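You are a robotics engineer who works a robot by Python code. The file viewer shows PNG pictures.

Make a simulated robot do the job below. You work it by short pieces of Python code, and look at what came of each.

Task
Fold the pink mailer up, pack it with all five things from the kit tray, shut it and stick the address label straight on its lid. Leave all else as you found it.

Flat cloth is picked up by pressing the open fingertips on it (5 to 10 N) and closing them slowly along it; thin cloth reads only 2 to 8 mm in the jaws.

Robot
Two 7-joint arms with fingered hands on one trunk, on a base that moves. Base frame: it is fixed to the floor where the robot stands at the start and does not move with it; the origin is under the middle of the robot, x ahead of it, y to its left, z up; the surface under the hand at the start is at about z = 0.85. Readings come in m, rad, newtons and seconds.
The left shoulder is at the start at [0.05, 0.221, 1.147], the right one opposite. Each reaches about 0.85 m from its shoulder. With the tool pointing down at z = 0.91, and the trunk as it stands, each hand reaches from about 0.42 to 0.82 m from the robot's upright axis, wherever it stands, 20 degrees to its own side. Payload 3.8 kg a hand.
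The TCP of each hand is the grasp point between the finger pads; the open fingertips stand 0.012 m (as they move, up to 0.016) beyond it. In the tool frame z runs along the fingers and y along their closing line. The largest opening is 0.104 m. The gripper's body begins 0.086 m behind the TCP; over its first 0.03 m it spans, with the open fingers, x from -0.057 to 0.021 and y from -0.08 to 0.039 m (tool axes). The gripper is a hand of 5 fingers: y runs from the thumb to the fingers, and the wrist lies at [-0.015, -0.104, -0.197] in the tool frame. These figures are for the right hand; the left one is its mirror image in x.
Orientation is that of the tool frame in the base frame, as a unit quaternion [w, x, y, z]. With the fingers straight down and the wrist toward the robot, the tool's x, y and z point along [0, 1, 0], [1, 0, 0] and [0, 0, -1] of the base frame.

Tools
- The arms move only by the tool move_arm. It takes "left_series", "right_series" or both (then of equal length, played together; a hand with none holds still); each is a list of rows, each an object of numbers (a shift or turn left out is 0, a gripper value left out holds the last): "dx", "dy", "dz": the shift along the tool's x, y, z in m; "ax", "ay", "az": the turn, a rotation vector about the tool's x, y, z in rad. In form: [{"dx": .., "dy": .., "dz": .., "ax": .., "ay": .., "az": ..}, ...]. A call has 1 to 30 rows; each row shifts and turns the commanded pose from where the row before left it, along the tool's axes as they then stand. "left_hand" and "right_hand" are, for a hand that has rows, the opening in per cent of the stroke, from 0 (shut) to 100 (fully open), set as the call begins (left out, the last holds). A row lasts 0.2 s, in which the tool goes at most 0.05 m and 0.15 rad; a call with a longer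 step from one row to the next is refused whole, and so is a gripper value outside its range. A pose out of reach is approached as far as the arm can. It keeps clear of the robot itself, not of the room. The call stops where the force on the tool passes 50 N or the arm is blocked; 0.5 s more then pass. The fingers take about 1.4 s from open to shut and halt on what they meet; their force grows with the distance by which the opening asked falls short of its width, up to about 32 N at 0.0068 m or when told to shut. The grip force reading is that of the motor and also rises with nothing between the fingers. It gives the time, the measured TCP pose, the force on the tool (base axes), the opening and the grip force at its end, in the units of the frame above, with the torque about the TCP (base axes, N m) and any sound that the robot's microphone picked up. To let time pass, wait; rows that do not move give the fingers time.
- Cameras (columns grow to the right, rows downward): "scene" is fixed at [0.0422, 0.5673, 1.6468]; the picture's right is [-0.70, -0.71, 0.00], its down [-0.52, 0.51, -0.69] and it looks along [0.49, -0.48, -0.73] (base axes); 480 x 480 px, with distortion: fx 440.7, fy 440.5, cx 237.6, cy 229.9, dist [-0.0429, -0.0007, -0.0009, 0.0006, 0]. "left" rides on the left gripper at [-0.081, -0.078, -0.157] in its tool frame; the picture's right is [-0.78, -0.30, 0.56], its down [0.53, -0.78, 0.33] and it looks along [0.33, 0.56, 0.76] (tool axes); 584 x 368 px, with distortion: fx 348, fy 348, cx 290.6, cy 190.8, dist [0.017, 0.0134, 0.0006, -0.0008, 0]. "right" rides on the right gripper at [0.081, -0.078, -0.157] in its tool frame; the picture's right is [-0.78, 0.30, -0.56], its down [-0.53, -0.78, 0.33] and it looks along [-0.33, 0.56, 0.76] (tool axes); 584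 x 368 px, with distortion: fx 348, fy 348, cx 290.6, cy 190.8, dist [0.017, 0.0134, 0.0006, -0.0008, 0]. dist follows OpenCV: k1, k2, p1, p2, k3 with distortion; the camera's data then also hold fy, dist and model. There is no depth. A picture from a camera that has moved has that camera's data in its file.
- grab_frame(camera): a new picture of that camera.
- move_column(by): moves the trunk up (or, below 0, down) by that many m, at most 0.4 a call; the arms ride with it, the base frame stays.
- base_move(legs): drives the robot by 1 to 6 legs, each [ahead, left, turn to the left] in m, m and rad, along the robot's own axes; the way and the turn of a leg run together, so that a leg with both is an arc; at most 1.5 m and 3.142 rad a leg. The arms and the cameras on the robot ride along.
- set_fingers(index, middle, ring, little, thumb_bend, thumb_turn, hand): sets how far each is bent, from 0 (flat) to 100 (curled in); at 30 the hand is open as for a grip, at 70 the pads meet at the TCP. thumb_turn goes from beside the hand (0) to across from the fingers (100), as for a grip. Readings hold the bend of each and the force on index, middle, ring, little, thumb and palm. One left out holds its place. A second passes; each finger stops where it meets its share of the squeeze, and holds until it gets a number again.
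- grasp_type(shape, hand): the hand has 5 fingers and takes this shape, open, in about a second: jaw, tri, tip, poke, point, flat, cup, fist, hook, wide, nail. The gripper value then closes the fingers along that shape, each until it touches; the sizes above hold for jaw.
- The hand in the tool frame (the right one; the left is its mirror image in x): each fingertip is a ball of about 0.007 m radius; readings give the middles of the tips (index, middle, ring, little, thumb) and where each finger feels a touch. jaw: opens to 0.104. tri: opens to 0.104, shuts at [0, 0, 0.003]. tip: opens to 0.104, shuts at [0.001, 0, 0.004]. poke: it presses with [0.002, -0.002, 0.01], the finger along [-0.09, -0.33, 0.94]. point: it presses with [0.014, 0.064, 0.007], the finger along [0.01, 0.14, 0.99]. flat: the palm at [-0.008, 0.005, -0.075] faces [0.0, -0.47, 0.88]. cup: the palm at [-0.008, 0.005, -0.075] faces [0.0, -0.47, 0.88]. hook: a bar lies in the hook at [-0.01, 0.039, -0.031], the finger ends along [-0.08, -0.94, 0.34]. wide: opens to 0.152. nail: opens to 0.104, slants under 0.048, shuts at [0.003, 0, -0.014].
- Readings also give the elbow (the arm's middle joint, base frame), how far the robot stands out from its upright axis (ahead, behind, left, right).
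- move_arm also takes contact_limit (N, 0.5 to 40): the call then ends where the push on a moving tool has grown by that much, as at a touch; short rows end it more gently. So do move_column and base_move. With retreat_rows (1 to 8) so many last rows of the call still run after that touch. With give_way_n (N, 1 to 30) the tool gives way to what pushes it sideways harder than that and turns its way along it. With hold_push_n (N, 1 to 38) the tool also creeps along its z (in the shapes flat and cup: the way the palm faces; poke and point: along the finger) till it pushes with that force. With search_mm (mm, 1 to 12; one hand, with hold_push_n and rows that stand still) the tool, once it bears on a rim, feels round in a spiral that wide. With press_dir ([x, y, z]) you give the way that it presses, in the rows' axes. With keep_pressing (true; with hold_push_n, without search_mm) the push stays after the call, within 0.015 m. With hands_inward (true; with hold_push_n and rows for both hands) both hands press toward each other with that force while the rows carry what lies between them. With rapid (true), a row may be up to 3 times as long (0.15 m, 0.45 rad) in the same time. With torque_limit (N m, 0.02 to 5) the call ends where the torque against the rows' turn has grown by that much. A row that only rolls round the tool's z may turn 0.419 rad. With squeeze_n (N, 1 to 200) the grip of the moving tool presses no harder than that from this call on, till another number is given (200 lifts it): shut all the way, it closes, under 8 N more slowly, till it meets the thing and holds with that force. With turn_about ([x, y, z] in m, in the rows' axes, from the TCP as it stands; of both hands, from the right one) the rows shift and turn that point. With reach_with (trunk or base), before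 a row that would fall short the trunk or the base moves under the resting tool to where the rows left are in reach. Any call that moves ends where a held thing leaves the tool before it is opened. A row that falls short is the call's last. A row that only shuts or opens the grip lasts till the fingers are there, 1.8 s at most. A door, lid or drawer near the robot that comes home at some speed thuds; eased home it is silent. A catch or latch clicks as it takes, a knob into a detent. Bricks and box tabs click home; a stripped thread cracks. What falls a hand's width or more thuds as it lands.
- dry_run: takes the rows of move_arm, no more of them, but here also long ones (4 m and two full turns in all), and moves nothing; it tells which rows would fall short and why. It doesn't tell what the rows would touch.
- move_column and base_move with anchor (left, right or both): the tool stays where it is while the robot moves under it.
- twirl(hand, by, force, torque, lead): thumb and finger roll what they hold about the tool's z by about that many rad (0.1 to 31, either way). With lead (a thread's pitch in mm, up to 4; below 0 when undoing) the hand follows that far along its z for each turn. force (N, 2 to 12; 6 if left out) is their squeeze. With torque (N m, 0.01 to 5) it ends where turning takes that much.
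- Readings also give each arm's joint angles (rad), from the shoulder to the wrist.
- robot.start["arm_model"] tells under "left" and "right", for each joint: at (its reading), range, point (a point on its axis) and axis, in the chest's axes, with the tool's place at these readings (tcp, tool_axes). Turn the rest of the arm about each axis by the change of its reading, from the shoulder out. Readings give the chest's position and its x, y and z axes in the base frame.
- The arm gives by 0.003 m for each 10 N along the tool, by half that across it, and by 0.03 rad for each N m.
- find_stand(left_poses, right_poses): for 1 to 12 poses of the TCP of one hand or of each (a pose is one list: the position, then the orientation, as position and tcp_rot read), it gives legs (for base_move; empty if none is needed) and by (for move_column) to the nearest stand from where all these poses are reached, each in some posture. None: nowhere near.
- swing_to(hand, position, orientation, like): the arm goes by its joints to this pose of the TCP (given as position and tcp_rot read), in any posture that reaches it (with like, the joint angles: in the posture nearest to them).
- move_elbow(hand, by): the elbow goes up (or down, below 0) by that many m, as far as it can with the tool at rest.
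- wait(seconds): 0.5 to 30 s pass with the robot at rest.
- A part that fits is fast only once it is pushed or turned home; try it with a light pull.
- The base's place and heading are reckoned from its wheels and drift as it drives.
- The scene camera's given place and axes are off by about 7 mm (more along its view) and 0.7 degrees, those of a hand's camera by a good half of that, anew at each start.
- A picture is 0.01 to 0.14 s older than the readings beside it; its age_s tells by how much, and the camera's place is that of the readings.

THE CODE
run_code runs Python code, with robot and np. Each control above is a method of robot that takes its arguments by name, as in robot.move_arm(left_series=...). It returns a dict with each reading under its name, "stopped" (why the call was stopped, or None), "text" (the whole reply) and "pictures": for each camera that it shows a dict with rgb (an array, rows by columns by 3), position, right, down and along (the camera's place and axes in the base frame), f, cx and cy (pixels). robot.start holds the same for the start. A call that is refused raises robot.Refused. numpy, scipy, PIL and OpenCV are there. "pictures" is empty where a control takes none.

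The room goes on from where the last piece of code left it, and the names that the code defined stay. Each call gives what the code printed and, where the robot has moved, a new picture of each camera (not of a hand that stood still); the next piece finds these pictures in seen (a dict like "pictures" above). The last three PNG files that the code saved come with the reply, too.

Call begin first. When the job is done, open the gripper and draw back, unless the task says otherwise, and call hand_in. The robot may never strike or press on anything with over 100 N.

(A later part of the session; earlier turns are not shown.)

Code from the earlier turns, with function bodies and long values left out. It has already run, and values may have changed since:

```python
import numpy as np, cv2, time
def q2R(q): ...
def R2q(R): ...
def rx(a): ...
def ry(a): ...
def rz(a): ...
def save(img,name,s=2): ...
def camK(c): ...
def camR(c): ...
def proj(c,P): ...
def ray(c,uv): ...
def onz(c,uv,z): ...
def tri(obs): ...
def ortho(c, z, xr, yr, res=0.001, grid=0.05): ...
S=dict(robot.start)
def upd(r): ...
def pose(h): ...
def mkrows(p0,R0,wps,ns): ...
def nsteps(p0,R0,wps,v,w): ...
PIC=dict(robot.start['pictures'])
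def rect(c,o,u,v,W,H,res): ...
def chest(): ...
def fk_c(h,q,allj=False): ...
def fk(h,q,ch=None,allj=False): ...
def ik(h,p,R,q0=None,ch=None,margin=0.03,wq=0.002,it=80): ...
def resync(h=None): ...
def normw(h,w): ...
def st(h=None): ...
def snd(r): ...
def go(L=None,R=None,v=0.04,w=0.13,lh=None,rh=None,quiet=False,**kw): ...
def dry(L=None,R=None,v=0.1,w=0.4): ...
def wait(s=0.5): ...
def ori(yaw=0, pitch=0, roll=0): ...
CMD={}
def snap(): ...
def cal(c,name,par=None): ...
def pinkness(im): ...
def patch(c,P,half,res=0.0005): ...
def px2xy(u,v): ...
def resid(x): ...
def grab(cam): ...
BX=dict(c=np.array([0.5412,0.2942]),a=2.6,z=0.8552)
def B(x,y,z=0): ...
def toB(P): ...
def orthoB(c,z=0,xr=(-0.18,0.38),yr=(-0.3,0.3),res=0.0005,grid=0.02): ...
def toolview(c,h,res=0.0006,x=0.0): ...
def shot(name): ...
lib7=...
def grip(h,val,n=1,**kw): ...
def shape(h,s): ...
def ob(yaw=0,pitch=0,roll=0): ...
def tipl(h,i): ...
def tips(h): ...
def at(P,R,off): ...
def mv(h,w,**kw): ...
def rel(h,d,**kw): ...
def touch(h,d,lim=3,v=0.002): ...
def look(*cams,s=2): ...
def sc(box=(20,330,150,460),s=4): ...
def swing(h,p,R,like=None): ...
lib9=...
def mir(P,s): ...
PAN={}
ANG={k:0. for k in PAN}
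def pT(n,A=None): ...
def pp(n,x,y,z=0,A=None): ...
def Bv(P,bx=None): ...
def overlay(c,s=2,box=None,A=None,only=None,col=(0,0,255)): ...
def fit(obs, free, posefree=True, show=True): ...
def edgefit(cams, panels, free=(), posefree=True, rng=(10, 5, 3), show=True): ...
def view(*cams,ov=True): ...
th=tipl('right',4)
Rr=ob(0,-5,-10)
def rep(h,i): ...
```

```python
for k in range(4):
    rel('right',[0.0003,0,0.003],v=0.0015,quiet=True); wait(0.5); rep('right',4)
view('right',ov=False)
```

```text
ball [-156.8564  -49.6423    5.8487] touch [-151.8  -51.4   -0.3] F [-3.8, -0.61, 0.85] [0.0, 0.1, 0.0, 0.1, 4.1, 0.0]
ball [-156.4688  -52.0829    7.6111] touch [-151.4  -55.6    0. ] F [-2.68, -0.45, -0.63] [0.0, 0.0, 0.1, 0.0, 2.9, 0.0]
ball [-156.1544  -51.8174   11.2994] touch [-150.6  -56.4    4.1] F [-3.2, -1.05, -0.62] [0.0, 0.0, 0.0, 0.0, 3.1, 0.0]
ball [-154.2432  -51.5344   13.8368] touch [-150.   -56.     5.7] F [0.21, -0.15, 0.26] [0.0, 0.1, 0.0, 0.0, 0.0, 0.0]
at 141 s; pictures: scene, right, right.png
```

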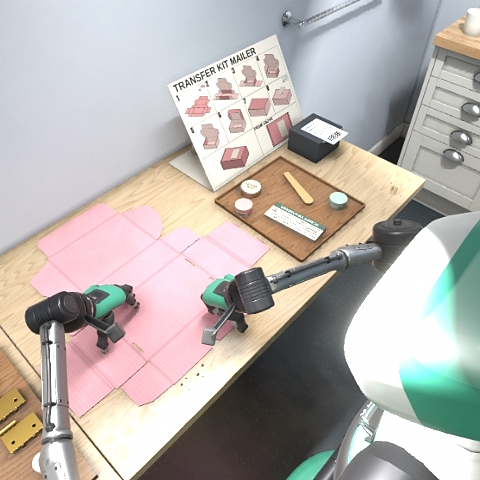

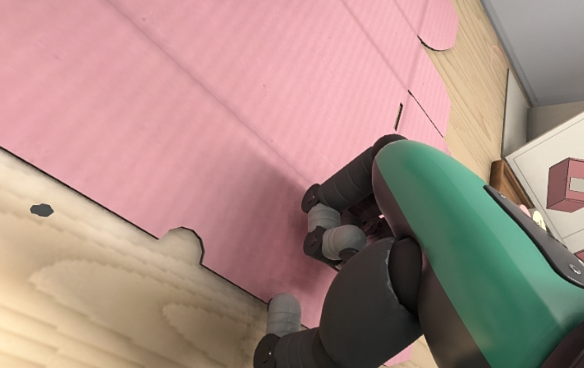

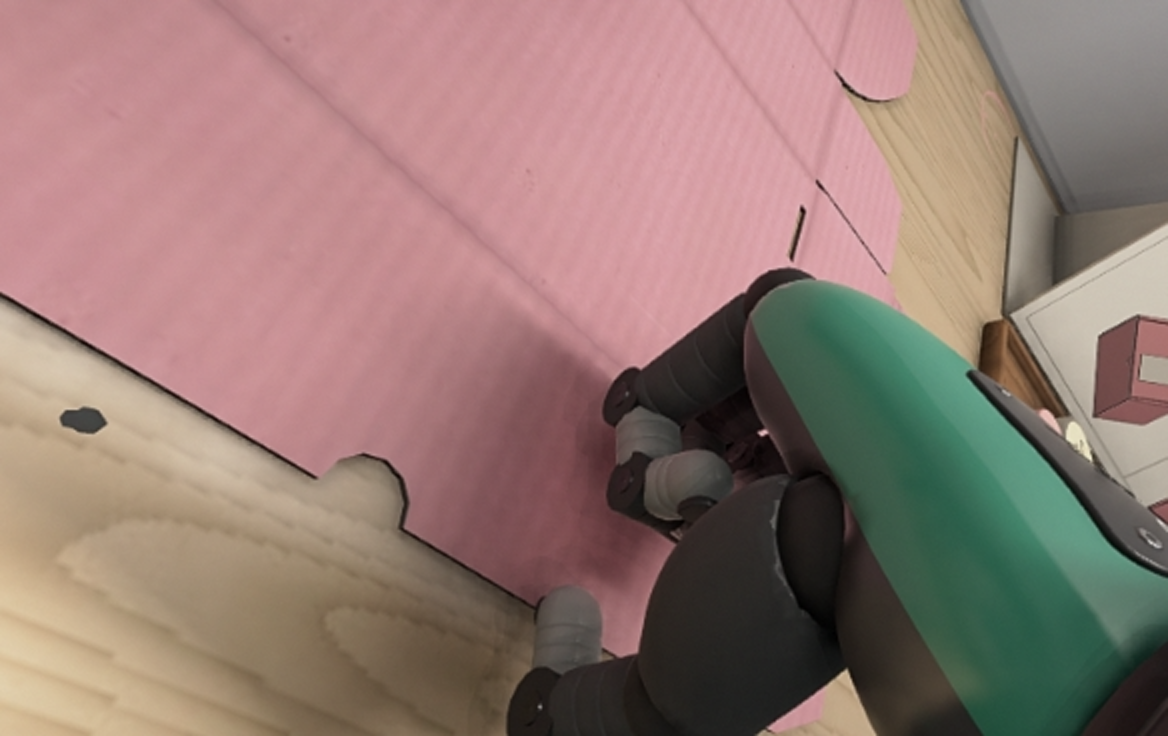

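```python
cs=grab('scene'); cr=grab('right')
edgefit([cs,cr],list(PAN),free=['front'])
view('right')
print(S['left_mean force'])
```

```text
BX {'c': array([0.5482, 0.2931]), 'a': np.float64(3.8703478270703218), 'z': 0.8542} {'front': np.float64(0.1)} n 211 med 0.39
[-0.07, 1.21, 12.15]
at 146 s; pictures: right.png
```

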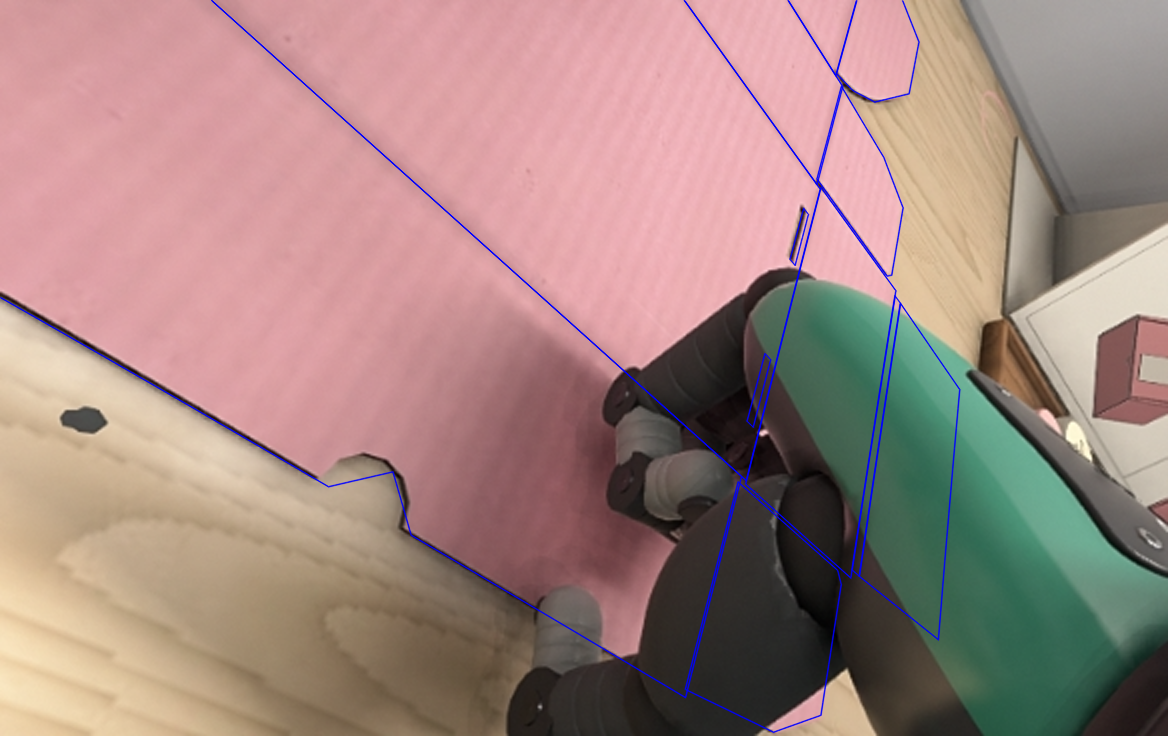

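```python
go(R=[at(B(-0.166,-0.05,0.014),Rr,th),at(B(-0.166,-0.05,0.008),Rr,th)],quiet=True,v=0.01)
touch('right',[0,0,-0.015],lim=2)
rel('right',[0,0,-0.0005],quiet=True); wait(0.5); rep('right',4)
for k in range(7):
    rel('right',[0.0025,0,0],v=0.00125,quiet=True); wait(0.5); rep('right',4)
    if S['right_mean force'][0]<-3: break
for k in range(3):
    rel('right',[0.0006,0,0.003],v=0.0015,quiet=True); wait(0.5); rep('right',4)
view('right',ov=False)
```

```text
STOPPED: stopped in row 4 (right hand): the force on the tool changed by as much as was asked; the commanded pose now lies on the row's line, as far along as the tool got
 err [-1.  -0.3  9.4] 0.3 deg | R p [0.4128 0.2292 0.8394] z [-0.07 -0.18 -0.98] y [ 1.    0.04 -0.08] F [-0.2, -0.6, -0.3] gap 0.0339 ff [0.1, 0.0, 0.0, 0.0, 0.1, 0.0]
ball [-165.798   -50.6727    1.9487] touch [-161.1  -46.    -6. ] F [-0.48, 0.22, 1.47] [0.0, 0.1, 0.0, 0.1, 1.3, 0.0]
ball [-164.3952  -51.4211    3.6223] touch [-160.5  -46.4   -4.5] F [-1.02, 0.66, 2.15] [0.0, 0.0, 0.0, 0.0, 2.0, 0.0]
ball [-161.5122  -51.3751    3.0874] touch [-157.1  -46.5   -5.1] F [-0.65, -0.7, 1.97] [0.0, 0.0, 0.0, 0.0, 1.8, 0.0]
ball [-158.2467  -51.9969    4.1874] touch [-154.2  -47.2   -4.3] F [-0.6, -0.07, 1.84] [0.0, 0.1, 0.0, 0.0, 2.1, 0.0]
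ball [-157.2702  -50.6069    4.0942] touch [-152.8  -48.8   -2.6] F [-2.62, -0.2, 2.69] [0.0, 0.1, 0.1, 0.0, 3.7, 0.1]
ball [-157.1908  -51.9259    3.5723] touch [-152.3  -50.2   -3.7] F [-5.06, -1.37, 5.02] [0.0, 0.0, 0.0, 0.0, 7.0, 0.0]
ball [-157.4219  -52.793     4.0222] touch [-153.3  -55.1   -3. ] F [-4.4, -0.72, 0.85] [0.0, 0.1, 0.1, 0.0, 4.7, 0.1]
ball [-155.5801  -52.2778    8.3225] touch [-151.7  -55.6    1. ] F [-3.77, -0.8, -0.49] [0.0, 0.0, 0.1, 0.1, 3.7, 0.0]
ball [-152.9335  -53.1585   10.7225] touch [-148.9  -59.     3.1] F [-2.99, -1.27, -1.2] [0.0, 0.0, 0.0, 0.1, 3.5, 0.1]
at 163 s; pictures: scene, right.png
```

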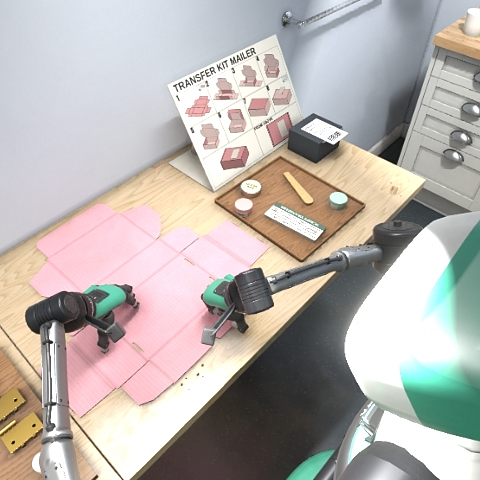

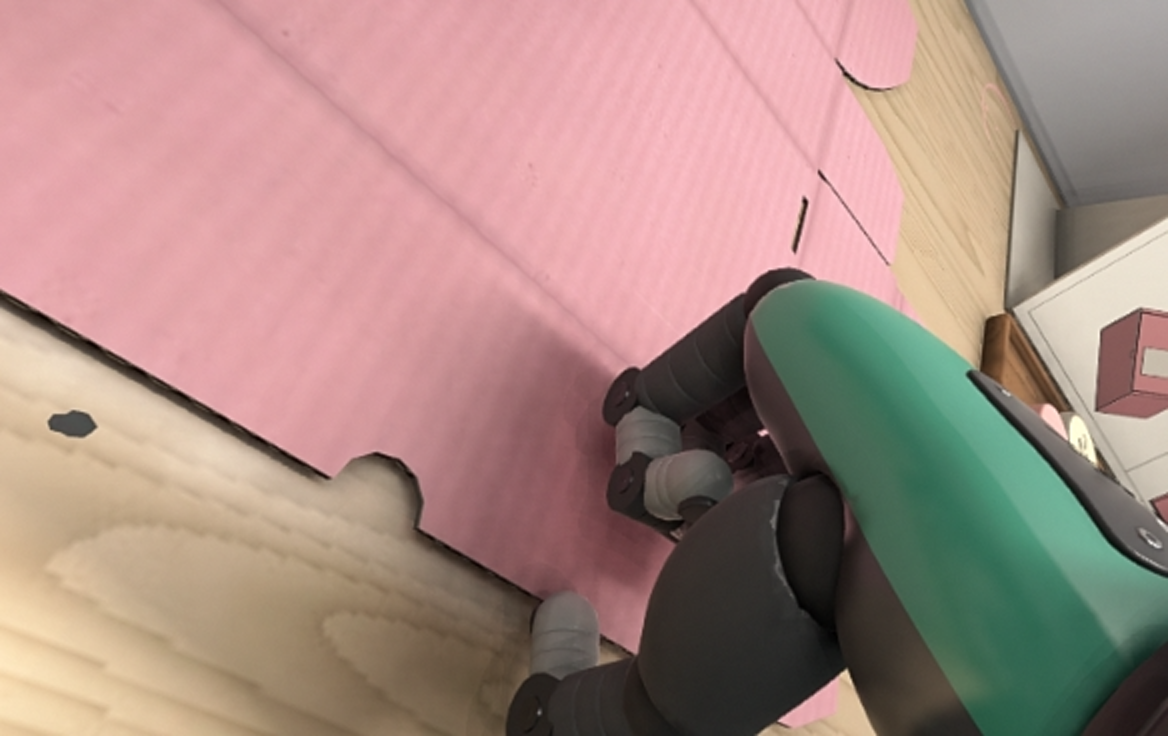

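```python
ang=5.5
for k in range(7):
    F=np.array(S['right_mean force'])@rz(BX['a']); a=np.radians(ang)
    rad=np.array([np.cos(a),0,-np.sin(a)]); tan=np.array([np.sin(a),0,np.cos(a)])
    fr=-F@rad; ft=-F@tan
    if np.linalg.norm(F)<0.6: print('lost'); break
    am=np.radians(ang+1.2)
    d=0.003*np.array([np.sin(am),0,np.cos(am)])+rad*np.clip((4.5-fr)*0.0005,-0.001,0.001)
    rel('right',d,v=0.0016,quiet=True); wait(0.5); ang+=2.3
    print('fr %.1f ft %.1f'%(fr,ft),end=' '); rep('right',4)
view('right',ov=False)
```

```text
fr 2.9 ft 1.5 ball [-150.3761  -51.9194   14.0509] touch [-147.5  -58.1    6.6] F [0.04, -0.25, -0.24] [0.0, 0.0, 0.0, 0.0, 0.0, 0.1]
lost
at 167 s; pictures: scene, right, right.png
```

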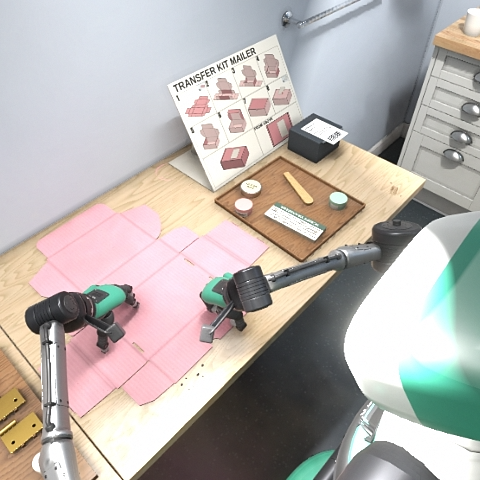

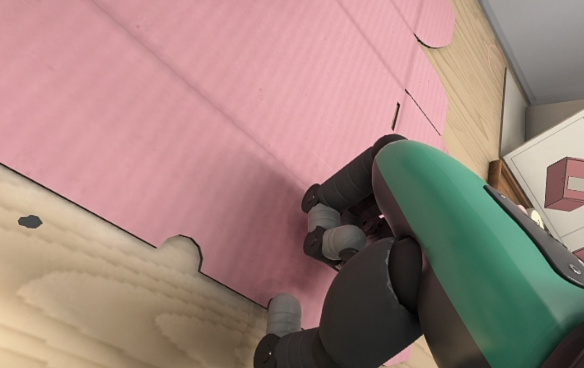

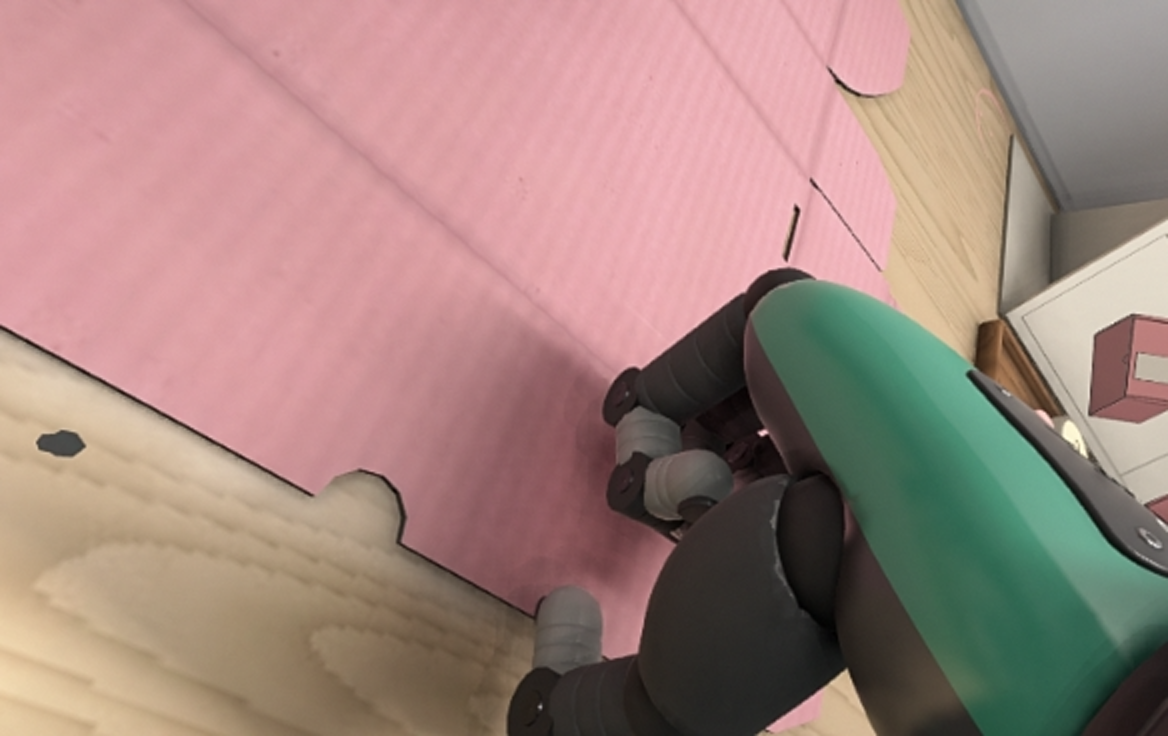

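```python
r=upd(robot.move_arm(left_series=[{}]*6,hold_push_n=22,keep_pressing=True)); resync('left'); st('left')
cs=grab('scene'); cr=grab('right')
edgefit([cs,cr],list(PAN),free=['front'])
Rr=ob(0,-12,-6)
go(R=[at(B(-0.166,-0.045,0.014),Rr,th),at(B(-0.164,-0.045,0.008),Rr,th)],quiet=True,v=0.01)
touch('right',[0,0,-0.015],lim=2)
wait(0.5); rep('right',4)
for k in range(7):
    rel('right',[0.0025,0,0],v=0.00125,quiet=True); wait(0.5); rep('right',4)
    if S['right_mean force'][0]<-5: break
rel('right',[0.001,0,0.002],v=0.0015,quiet=True); wait(0.5); rep('right',4)
print(S['left_mean force'])
```

```text
L p [0.5631 0.4017 0.8616] z [ 0.02 -0.02 -1.  ] y [ 0.4  -0.91  0.03] F [1.2, 1.8, 21.6] gap 0.0921 ff [0.1, 15.3, 0.0, 0.0, 5.9, 0.1]
BX {'c': array([0.5496, 0.2913]), 'a': np.float64(4.48819208519302), 'z': 0.8542} {'front': np.float64(0.5)} n 211 med 0.47
STOPPED: stopped in row 5 (right hand): the force on the tool changed by as much as was asked; the commanded pose now lies on the row's line, as far along as the tool got
 err [-0.  -1.  12.2] 0.3 deg | R p [0.4151 0.2314 0.8387] z [-0.2  -0.11 -0.97] y [ 0.98  0.05 -0.21] F [0.1, 1.3, 0.1] gap 0.0338 ff [0.0, 0.3, 0.1, 0.1, 0.2, 0.0]
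ball [-162.4763  -46.571     4.5511] touch [-159.8  -51.5   -4. ] F [0.34, 0.11, 0.47] [0.0, 0.3, 0.0, 0.0, 0.4, 0.1]
ball [-159.4777  -46.706     4.0511] touch [-157.5  -51.4   -4.3] F [-0.18, -0.17, 0.61] [0.0, 0.3, 0.0, 0.1, 0.3, 0.0]
ball [-158.6801  -46.7686    3.8511] touch [-155.9  -50.8   -4.3] F [0.0, -0.23, 0.27] [0.0, 0.2, 0.0, 0.0, 0.2, 0.1]
ball [-155.723   -48.0121    3.9654] touch [-152.1  -47.5   -3.6] F [-0.76, 0.09, 0.62] [0.0, 0.0, 0.1, 0.1, 0.9, 0.1]
ball [-156.3945  -46.5342    4.7151] touch [-152.2  -48.9   -2.2] F [-3.86, -0.92, 1.4] [0.0, 0.1, 0.0, 0.1, 4.6, 0.0]
ball [-155.8182  -47.9603    5.9006] touch [-153.   -49.    -2.1] F [-7.21, -1.52, 3.38] [0.0, 0.0, 0.0, 0.0, 8.5, 0.0]
ball [-155.0186  -46.719     6.6006] touch [-151.7  -49.    -1.3] F [-7.09, -1.64, 0.56] [0.1, 0.0, 0.1, 0.1, 8.1, 0.0]
[2.57, 1.58, 21.03]
at 185 s; pictures: scene, right
```

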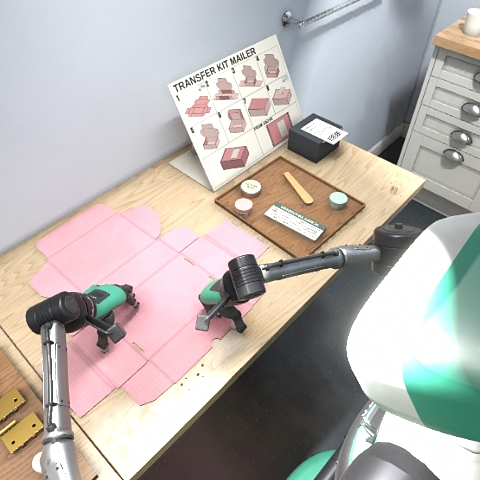

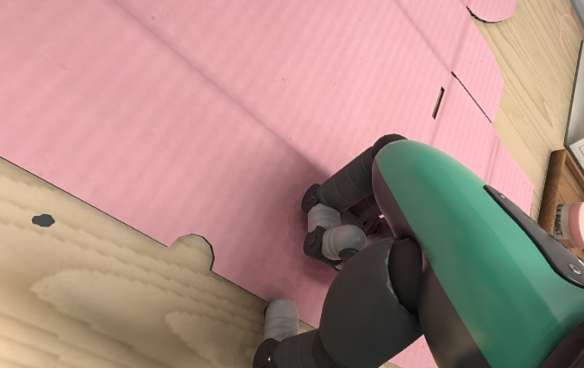

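```python
p0,R0=CMD['right']
def arcd(a,r=0.0745): a=np.radians(a); return np.array([r-r*np.cos(a),0,r*np.sin(a)])
wp=[(p0+rz(BX['a'])@(arcd(a)+np.array([0.0005,0,0])),R0) for a in np.arange(4,29,4)]
go(R=wp,v=0.006); wait(0.5); rep('right',4)
view('right','scene',ov=False)
```

```text
err [-0.2  0.9 -0.1] 0.1 deg | R p [0.4376 0.2341 0.8756] z [-0.2  -0.11 -0.97] y [ 0.98  0.05 -0.21] F [1.4, 0.0, 0.0] gap 0.0339 ff [0.0, 0.1, 0.1, 0.1, 0.0, 0.0]
ball [-141.1475  -45.6471   41.9167] touch [-140.   -48.    33.4] F [0.11, 0.15, 0.2] [0.1, 0.1, 0.1, 0.0, 0.1, 0.0]
at 191 s; pictures: scene, right, right.png, scene.png
```

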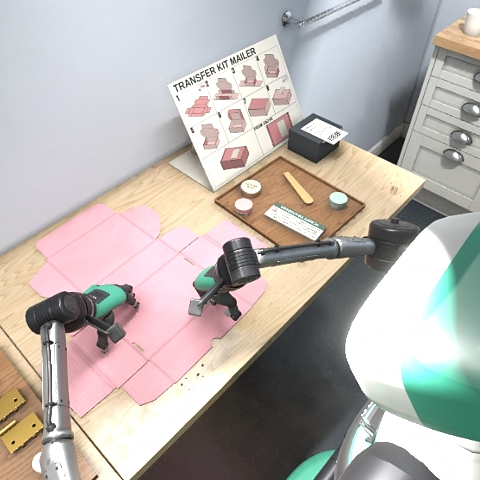

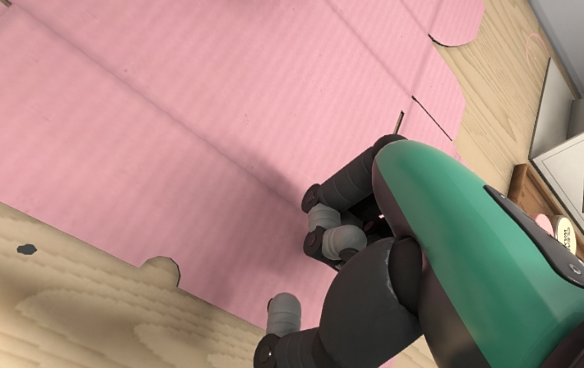

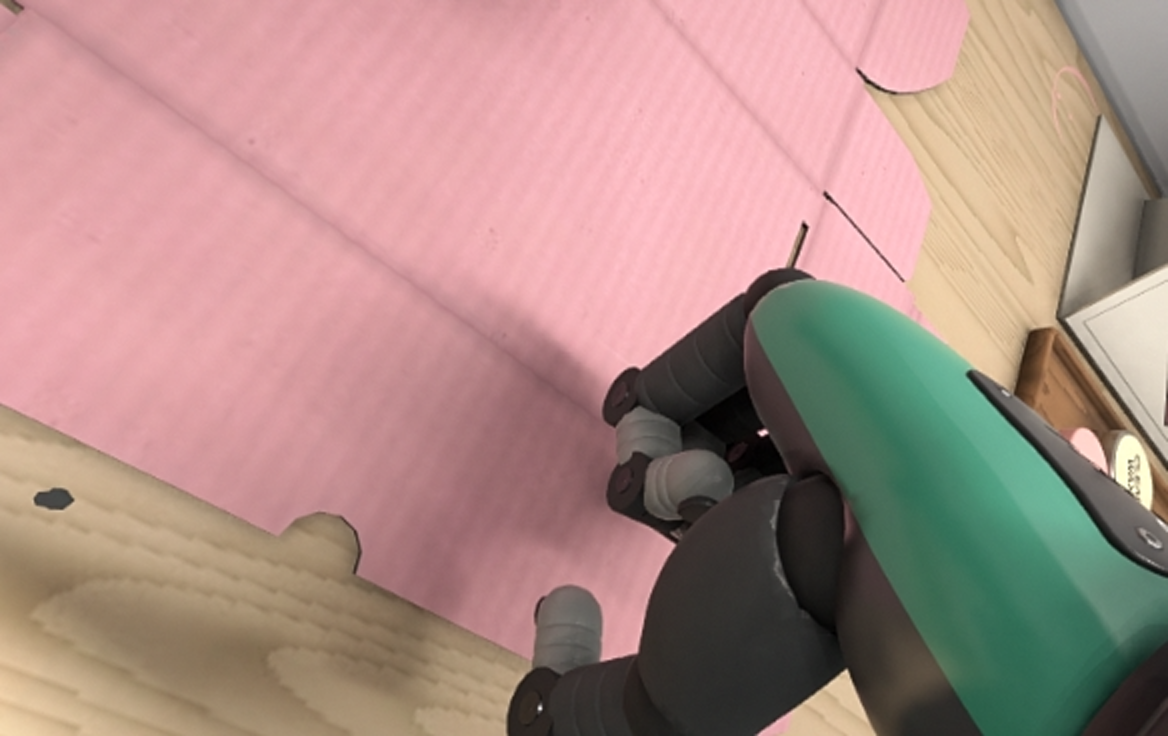

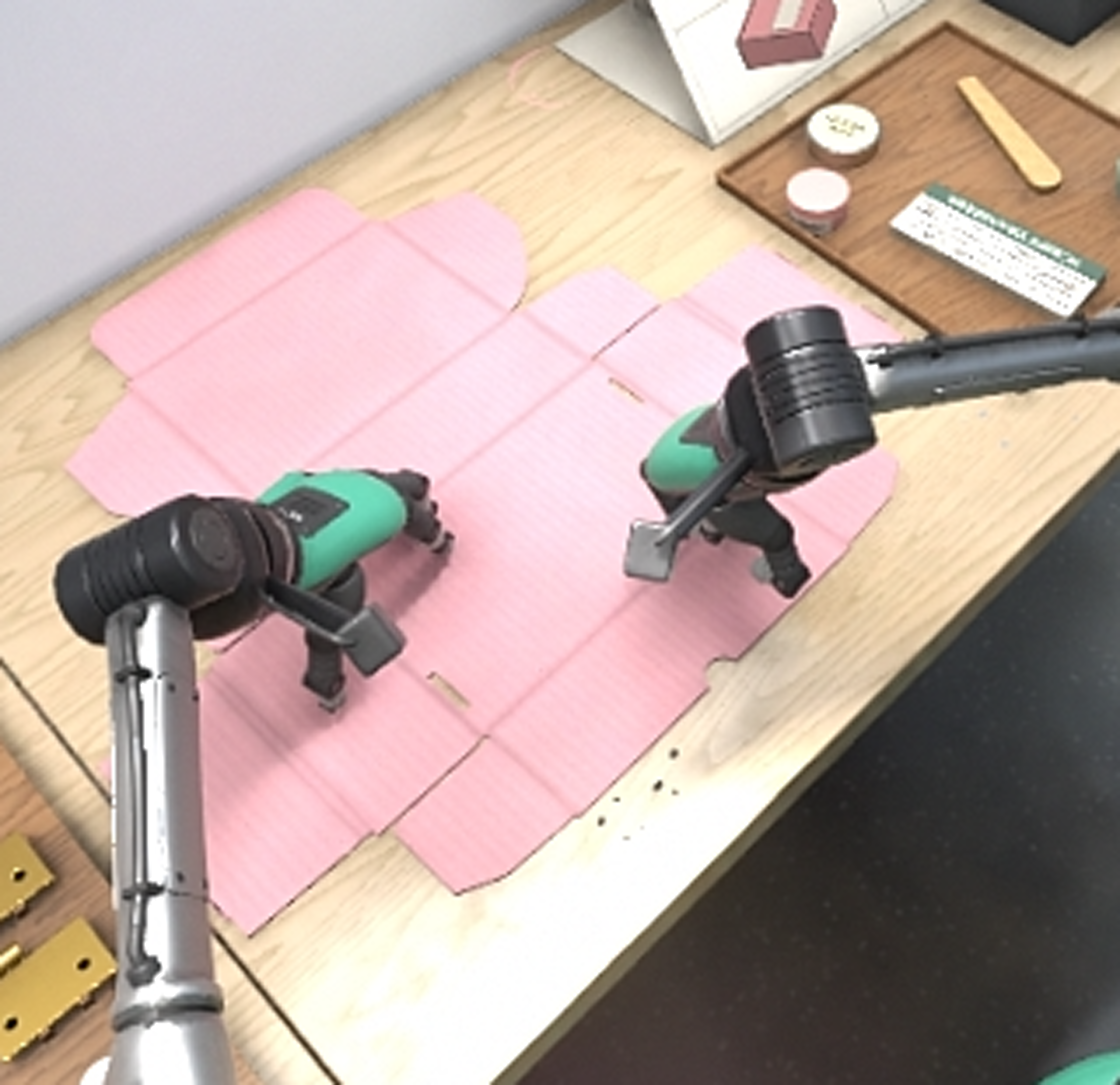

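```python
go(R=(B(-0.12,-0.12,0.07),ob(20,30)),quiet=True); wait(0.5)
cs=grab('scene'); cr=grab('right')
edgefit([cs,cr],list(PAN),free=['front'])
view('right',ov=False)
```

```text
BX {'c': array([0.5509, 0.2932]), 'a': np.float64(4.672734952562347), 'z': 0.8542} {'front': np.float64(-2.5)} n 230 med 0.35
at 198 s; pictures: scene, right, right.png
```

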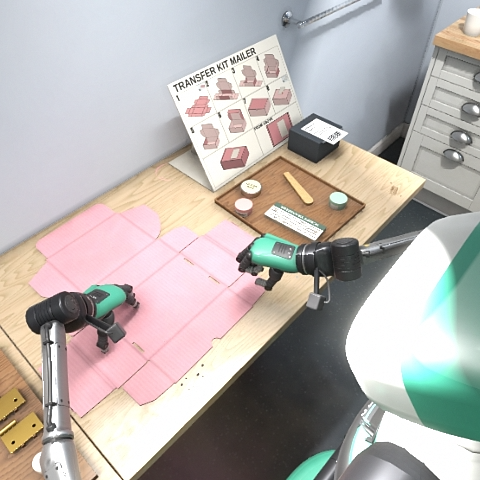

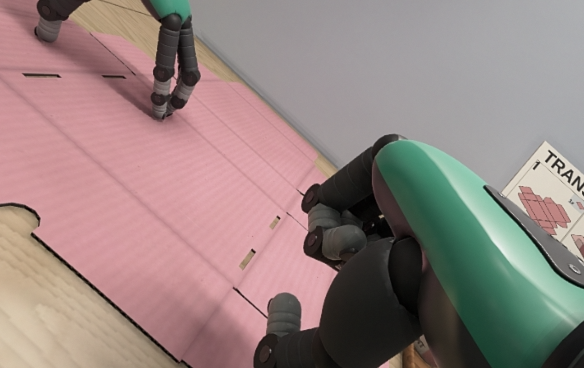

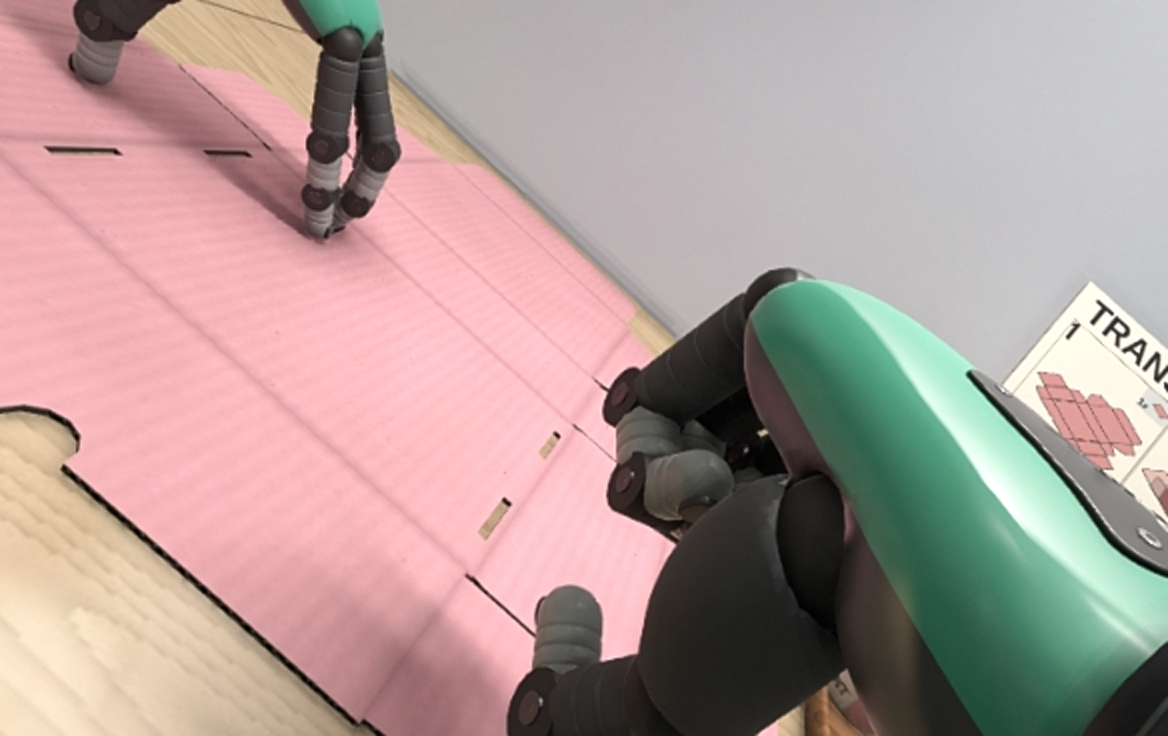

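```python
ANG['front']=0; BX['z']=0.8525
rel('left',[0,0,0.05],quiet=True)
go(R=[([0.42,-0.05,1.05],ori(-20,10)),([0.2,-0.28,1.08],ori(-90,10))],quiet=True)
r=dry(R=([-0.08,-0.28,1.08],ori(-150,10)))
```

```text
err [ -0.8  -0.3 -16.8] 1.9 deg | L p [0.5623 0.4014 0.8948] z [-0.  0. -1.] y [ 0.4  -0.92 -0.  ] F [-0.8, 0.1, -0.5] gap 0.1001 ff [0.0, 0.0, 0.0, 0.0, 0.0, 0.1]
right hand would fall short: row 2, 3 (row 2: joint 2, 4, 6 at its end (1 is at the shoulder); short by 0.06 m and 0.227 rad; another posture of the arm reaches the last pose; with reach_with the robot looks for a place from which the rows are in reach)
right fingertips at the last pose, as now bent (base frame): [[-0.061, -0.28, 1.139], [-0.071, -0.268, 1.128], [-0.075, -0.252, 1.136], [-0.079, -0.241, 1.142], [-0.05, -0.267, 1.092]]
at 206 s; pictures: scene, right, left
```

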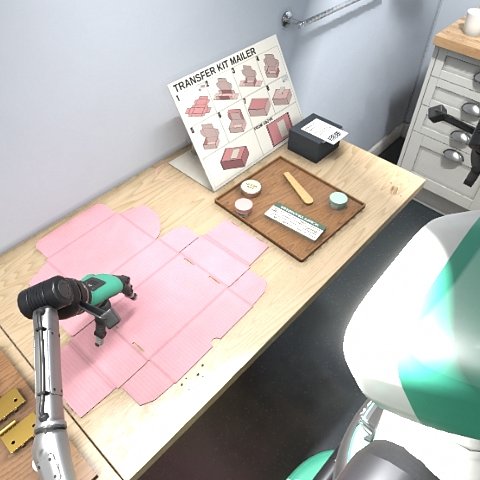

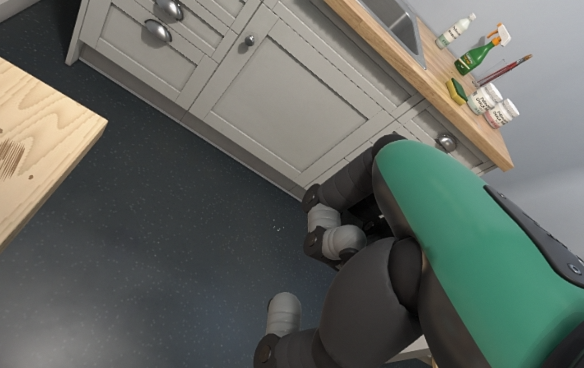

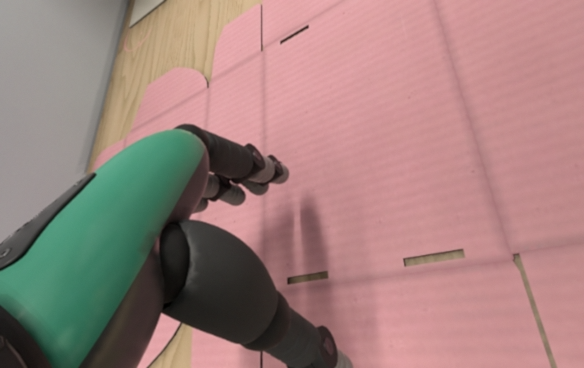

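```python
shape('right','jaw')
go(R=[([0.42,-0.05,1.05],ori(-20,10)),([0.50,0.12,1.0],ori(30,0))],L=([0.54,0.44,0.98],ori(-40,0)),quiet=True)
r=upd(robot.base_move(legs=[[-0.10,0,0]])); print(r['stopped'],S['robot x, y, heading']); resync()
wait(0.5)
cs=grab('scene'); cr=grab('right'); cl=grab('left')
for c in (cs,cr,cl):
    edgefit([c],list(PAN))
print(S['left_joint angles'],S['right_joint angles'])
```

```text
err [-0.2  1.7  3.7] 0.5 deg | L p [0.5398 0.4417 0.9837] z [ 0.01 -0.   -1.  ] y [ 0.77 -0.64  0.01] F [1.7, 0.2, -0.4] gap 0.1001 ff [0.0, 0.0, 0.1, 0.1, 0.0, 0.0]
 err [ -77.1 -168.3   51. ] 50.4 deg | R p [ 0.4229 -0.0483  1.051 ] z [ 0.16 -0.06 -0.99] y [ 0.93 -0.33  0.17] F [-0.5, -0.3, -0.3] gap 0.1037 ff [0.0, 0.0, 0.0, 0.1, 0.0, 0.0]
None [-0.1411, 0.2683, 0.034]
BX {'c': array([0.5505, 0.2942]), 'a': np.float64(4.513847264359754), 'z': 0.8525} {} n 119 med 0.68
BX {'c': array([0.546 , 0.2875]), 'a': np.float64(5.835399329182334), 'z': 0.8525} {} n 41 med 0.83
BX {'c': array([0.5485, 0.2889]), 'a': np.float64(4.751900974051241), 'z': 0.8525} {} n 80 med 0.41
[1.323, 0.787, -0.956, 1.639, 1.311, -1.262, -0.007] [0.984, 1.583, -0.557, 2.361, 1.037, -1.435, 1.157]
at 211 s; pictures: scene, right, left
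```

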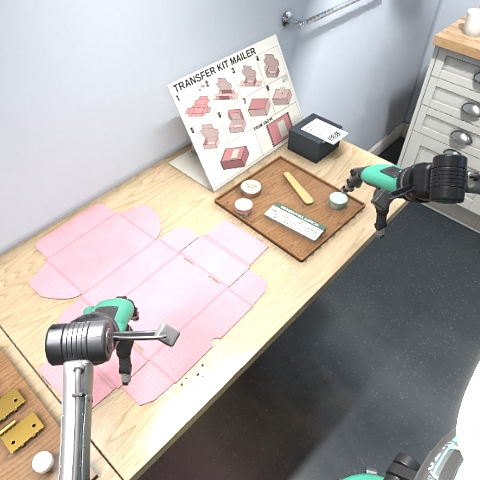

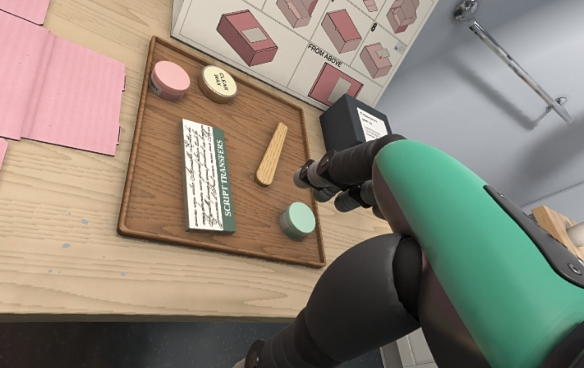

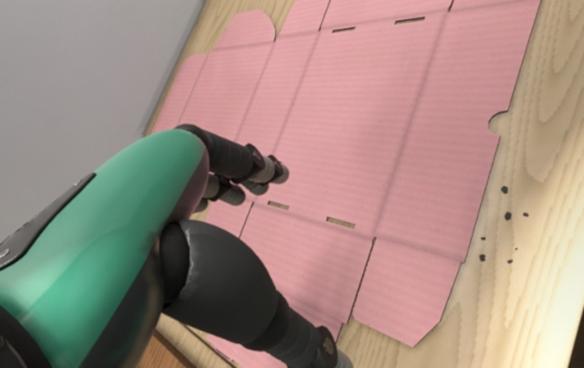

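```python
src=open('lib4.py').read()
src=src.replace("    N=[nsteps(*CMD[h],W[h],v,w) for h in W]","    mx=max(len(x) for x in W.values())\n    for h in W: W[h]=W[h]+[W[h][-1]]*(mx-len(W[h]))\n    N=[nsteps(*CMD[h],W[h],v,w) for h in W]")
open('lib4.py','w').write(src); exec(src); exec(lib7); exec(lib9.replace("ANG={k:0. for k in PAN}",""))
lib10=r'''
SCT=[np.eye(3),np.zeros(3)]
def grab(cam):
    r=robot.grab_frame(camera=cam); c=cal(r['pictures'][cam],cam)
    if cam=='scene':
        R,t=SCT; c['position']=R@c['position']+t
        for k in ('right','down','along'): c[k]=R@c[k]
    PIC[cam]=c; return c
def screg(bs,bh):
    R=rz(bh['a']-bs['a']); t=np.r_[bh['c'],0]-R@np.r_[bs['c'],0]
    SCT[1]=R@SCT[1]+t; SCT[0]=R@SCT[0]
def rep(h,i):
    p,R=pose(h); t=S[h+'_touch'][i] if S.get(h+'_touch') and S[h+'_finger forces'][i]>0.2 else None
    F=S.get(h+'_mean force')
    print(h[0].upper(),'ball',(tips(h)[i]*1000).round(1),'touch',None if t is None else (toB(p+R@np.array(t))*1000).round(1),'F',(np.array(F)@rz(BX['a'])).round(1),S[h+'_finger forces'])
'''
open('lib10.py','w').write(lib10); exec(lib10)
go(R=([0.46,0.13,0.99],ori(35,0)),L=([0.46,0.45,0.99],ori(-30,0))); wait(0.5)
cs=grab('scene'); cr=grab('right'); cl=grab('left')
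edgefit([cs],list(PAN)); bs=dict(BX)
edgefit([cr],list(PAN)); edgefit([cl],list(PAN)); edgefit([cl,cr],list(PAN))
screg(bs,dict(BX))
cs=grab('scene')
# table front edge
print(toB(onz(cs,[(420,182),(300,300),(140,470)],0.85)), onz(cs,[(420,182),(300,300),(140,470)],0.85))
save(ortho(cs,0.85,(0.25,0.95),(-0.1,0.65),0.0008),'o.png',1)
```

```text
err [ 1.8 -0.7 -1.8] 0.5 deg | L p [0.4618 0.4493 0.9882] z [-0.01  0.   -1.  ] y [ 0.86 -0.5  -0.01] F [-0.7, 0.7, 0.8] gap 0.1001 ff [0.0, 0.0, 0.0, 0.0, 0.0, 0.0]
 err [ 0.9 -0.3 -0.1] 0.3 deg | R p [0.4609 0.1297 0.9899] z [-0.  0. -1.] y [ 0.82  0.57 -0.  ] F [0.7, 0.3, 0.0] gap 0.1037 ff [0.1, 0.0, 0.0, 0.0, 0.0, 0.1]
BX {'c': array([0.5503, 0.294 ]), 'a': np.float64(4.490229479454112), 'z': 0.8525} {} n 140 med 0.43
BX {'c': array([0.5494, 0.293 ]), 'a': np.float64(4.632155322172012), 'z': 0.8525} {} n 53 med 0.32
BX {'c': array([0.5495, 0.2936]), 'a': np.float64(4.396684157040056), 'z': 0.8525} {} n 57 med 0.38
BX {'c': array([0.5496, 0.2934]), 'a': np.float64(4.479220507477315), 'z': 0.8525} {} n 104 med 0.48
[[-0.2407 -0.7416 -0.0025]
 [-0.2168 -0.198  -0.0025]
 [-0.2162  0.2559 -0.0025]] [[ 0.3676 -0.4648  0.85  ]
 [ 0.3489  0.0791  0.85  ]
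 [ 0.3141  0.5316  0.85  ]]
at 214 s; pictures: scene, right, left, o.png
```

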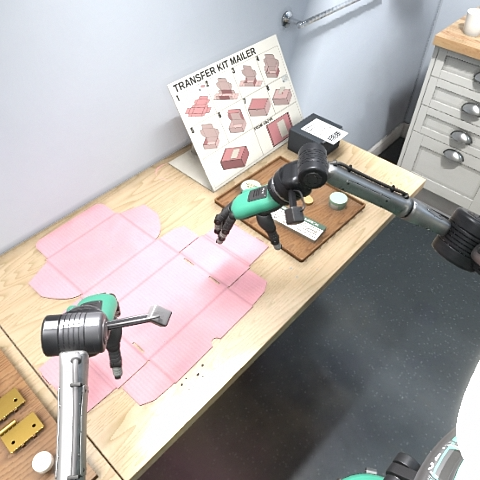

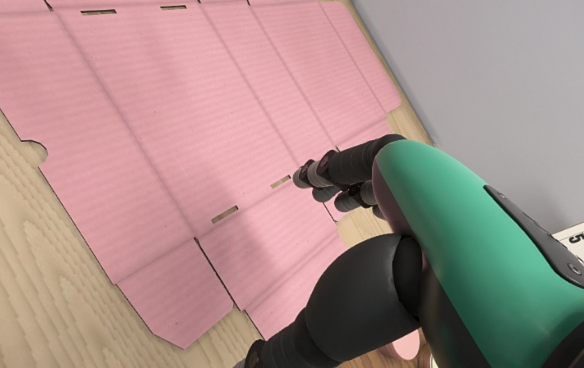

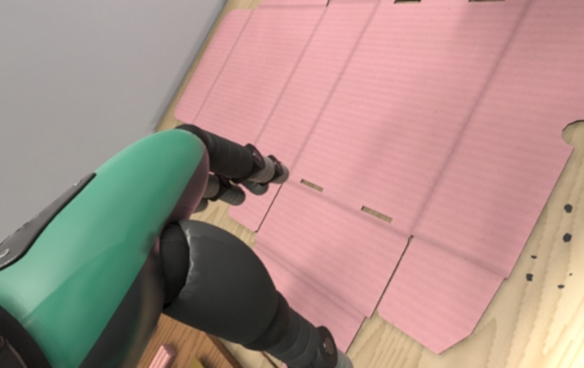

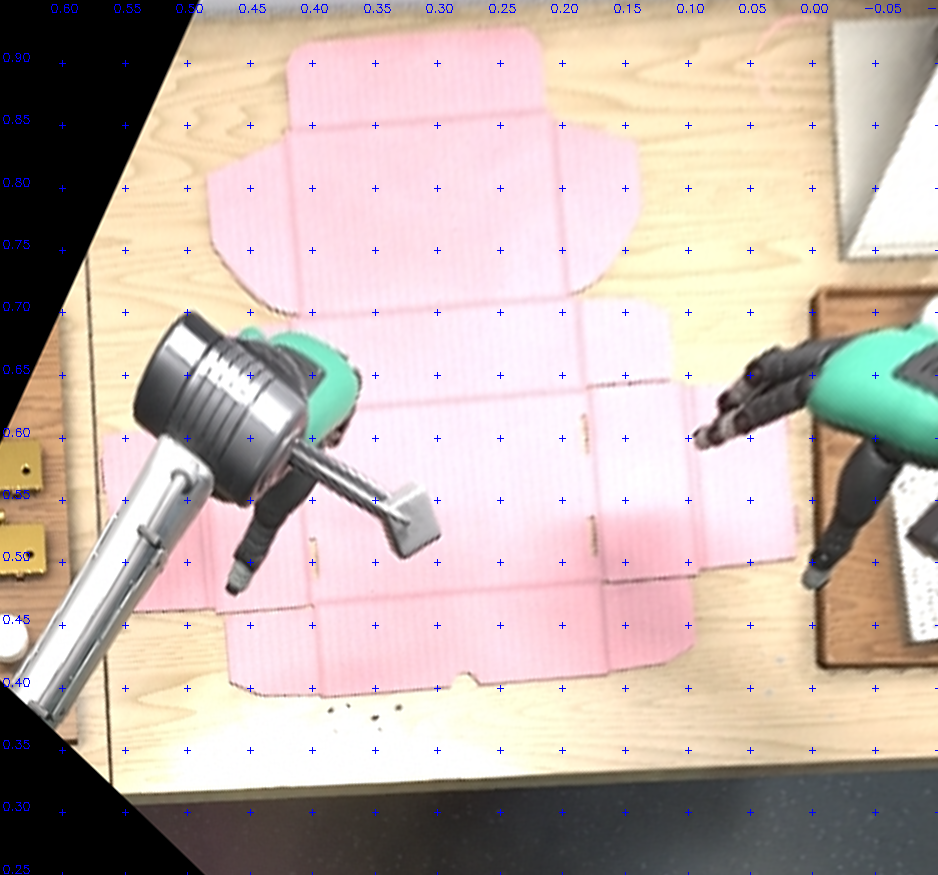

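```python
go(L=(B(0.0,0.14,0.025),ob(-25,0)),R=(B(0.0,-0.14,0.025),ob(25,0)))
touch('left',[0,0,-0.025],lim=3); touch('right',[0,0,-0.025],lim=3)
go(L=(CMD['left'][0]+[0,0,-0.005],None),R=(CMD['right'][0]+[0,0,-0.005],None),v=0.002); wait(0.5)
print(S['left_mean force'],S['right_mean force'])
def xform(h,c0,a0,c1,a1):
    p,R=CMD[h]; Rz=rz(a1-a0); return (np.r_[c1,0]+Rz@(p-np.r_[c0,0]),Rz@R)
c1=np.array([0.442,0.290]); a1=2.5
go(L=xform('left',BX['c'],BX['a'],c1,a1),R=xform('right',BX['c'],BX['a'],c1,a1),v=0.008)
BX['c']=c1; BX['a']=a1
wait(0.5); print(S['left_mean force'],S['right_mean force'])
cs=grab('scene'); edgefit([cs],list(PAN)); view('scene')
```

```text
err [ 1.6 -3.4 -0.2] 0.2 deg | L p [0.5403 0.4296 0.8773] z [-0.  0. -1.] y [ 0.94 -0.35 -0.  ] F [0.3, 0.2, -0.4] gap 0.1001 ff [0.0, 0.0, 0.1, 0.0, 0.1, 0.1]
 err [ 2.3 -4.3  0.2] 0.4 deg | R p [0.5628 0.1495 0.8777] z [-0. -0. -1.] y [ 0.87  0.49 -0.  ] F [0.0, 0.1, 0.0] gap 0.1037 ff [0.0, 0.0, 0.0, 0.0, 0.1, 0.1]
STOPPED: stopped in row 10 (left hand): the force on the tool changed by as much as was asked; the commanded pose now lies on the row's line, as far along as the tool got
 err [ 0.6 -2.  12.2] 0.3 deg | L p [0.5393 0.431  0.8647] z [ 0.  0. -1.] y [ 0.93 -0.35  0.  ] F [-0.4, -0.3, 1.6] gap 0.1001 ff [0.1, 1.0, 0.0, 0.0, 0.0, 0.0]
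STOPPED: stopped in row 10 (right hand): the force on the tool changed by as much as was asked; the commanded pose now lies on the row's line, as far along as the tool got
 err [ 2.  -3.  11.8] 0.3 deg | R p [0.5625 0.1508 0.8643] z [ 0. -0. -1.] y [ 0.87  0.49 -0.  ] F [-0.3, -0.9, 0.9] gap 0.1037 ff [0.0, 1.4, 0.1, 0.0, 0.1, 0.0]
 err [-1.6  0.1  4.4] 0.6 deg | L p [0.5377 0.4311 0.8641] z [ 0.01 -0.   -1.  ] y [ 0.93 -0.35  0.01] F [-0.2, 1.3, 5.9] gap 0.1 ff [0.0, 6.5, 0.1, 0.0, 0.1, 0.0]
 err [-1.9 -1.2  4.9] 0.6 deg | R p [0.5606 0.1496 0.8642] z [ 0.01  0.   -1.  ] y [0.87 0.49 0.01] F [-0.3, 0.1, 5.1] gap 0.1037 ff [0.1, 5.3, 0.1, 0.0, 0.0, 0.1]
[-1.81, -0.12, 5.97] [-0.47, -1.05, 5.91]
 err [ 0.4 -0.5  3.5] 1.3 deg | L p [0.4369 0.4274 0.8632] z [ 0.02 -0.01 -1.  ] y [ 0.92 -0.38  0.02] F [3.2, 1.5, 6.4] gap 0.1031 ff [0.0, 6.1, 0.0, 0.0, 0.0, 0.0]
 err [ 2.8 -0.8  3.9] 0.8 deg | R p [0.4528 0.1462 0.8632] z [ 0.01  0.   -1.  ] y [0.89 0.46 0.01] F [1.8, -0.2, 6.4] gap 0.1035 ff [0.0, 6.2, 0.0, 0.0, 0.1, 0.0]
[2.74, 0.57, 6.39] [2.2, 0.1, 6.01]
BX {'c': array([0.4347, 0.2996]), 'a': np.float64(-3.666196825816061), 'z': 0.8525} {} n 5 med 0.2
at 227 s; pictures: scene, right, left, scene.png
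```

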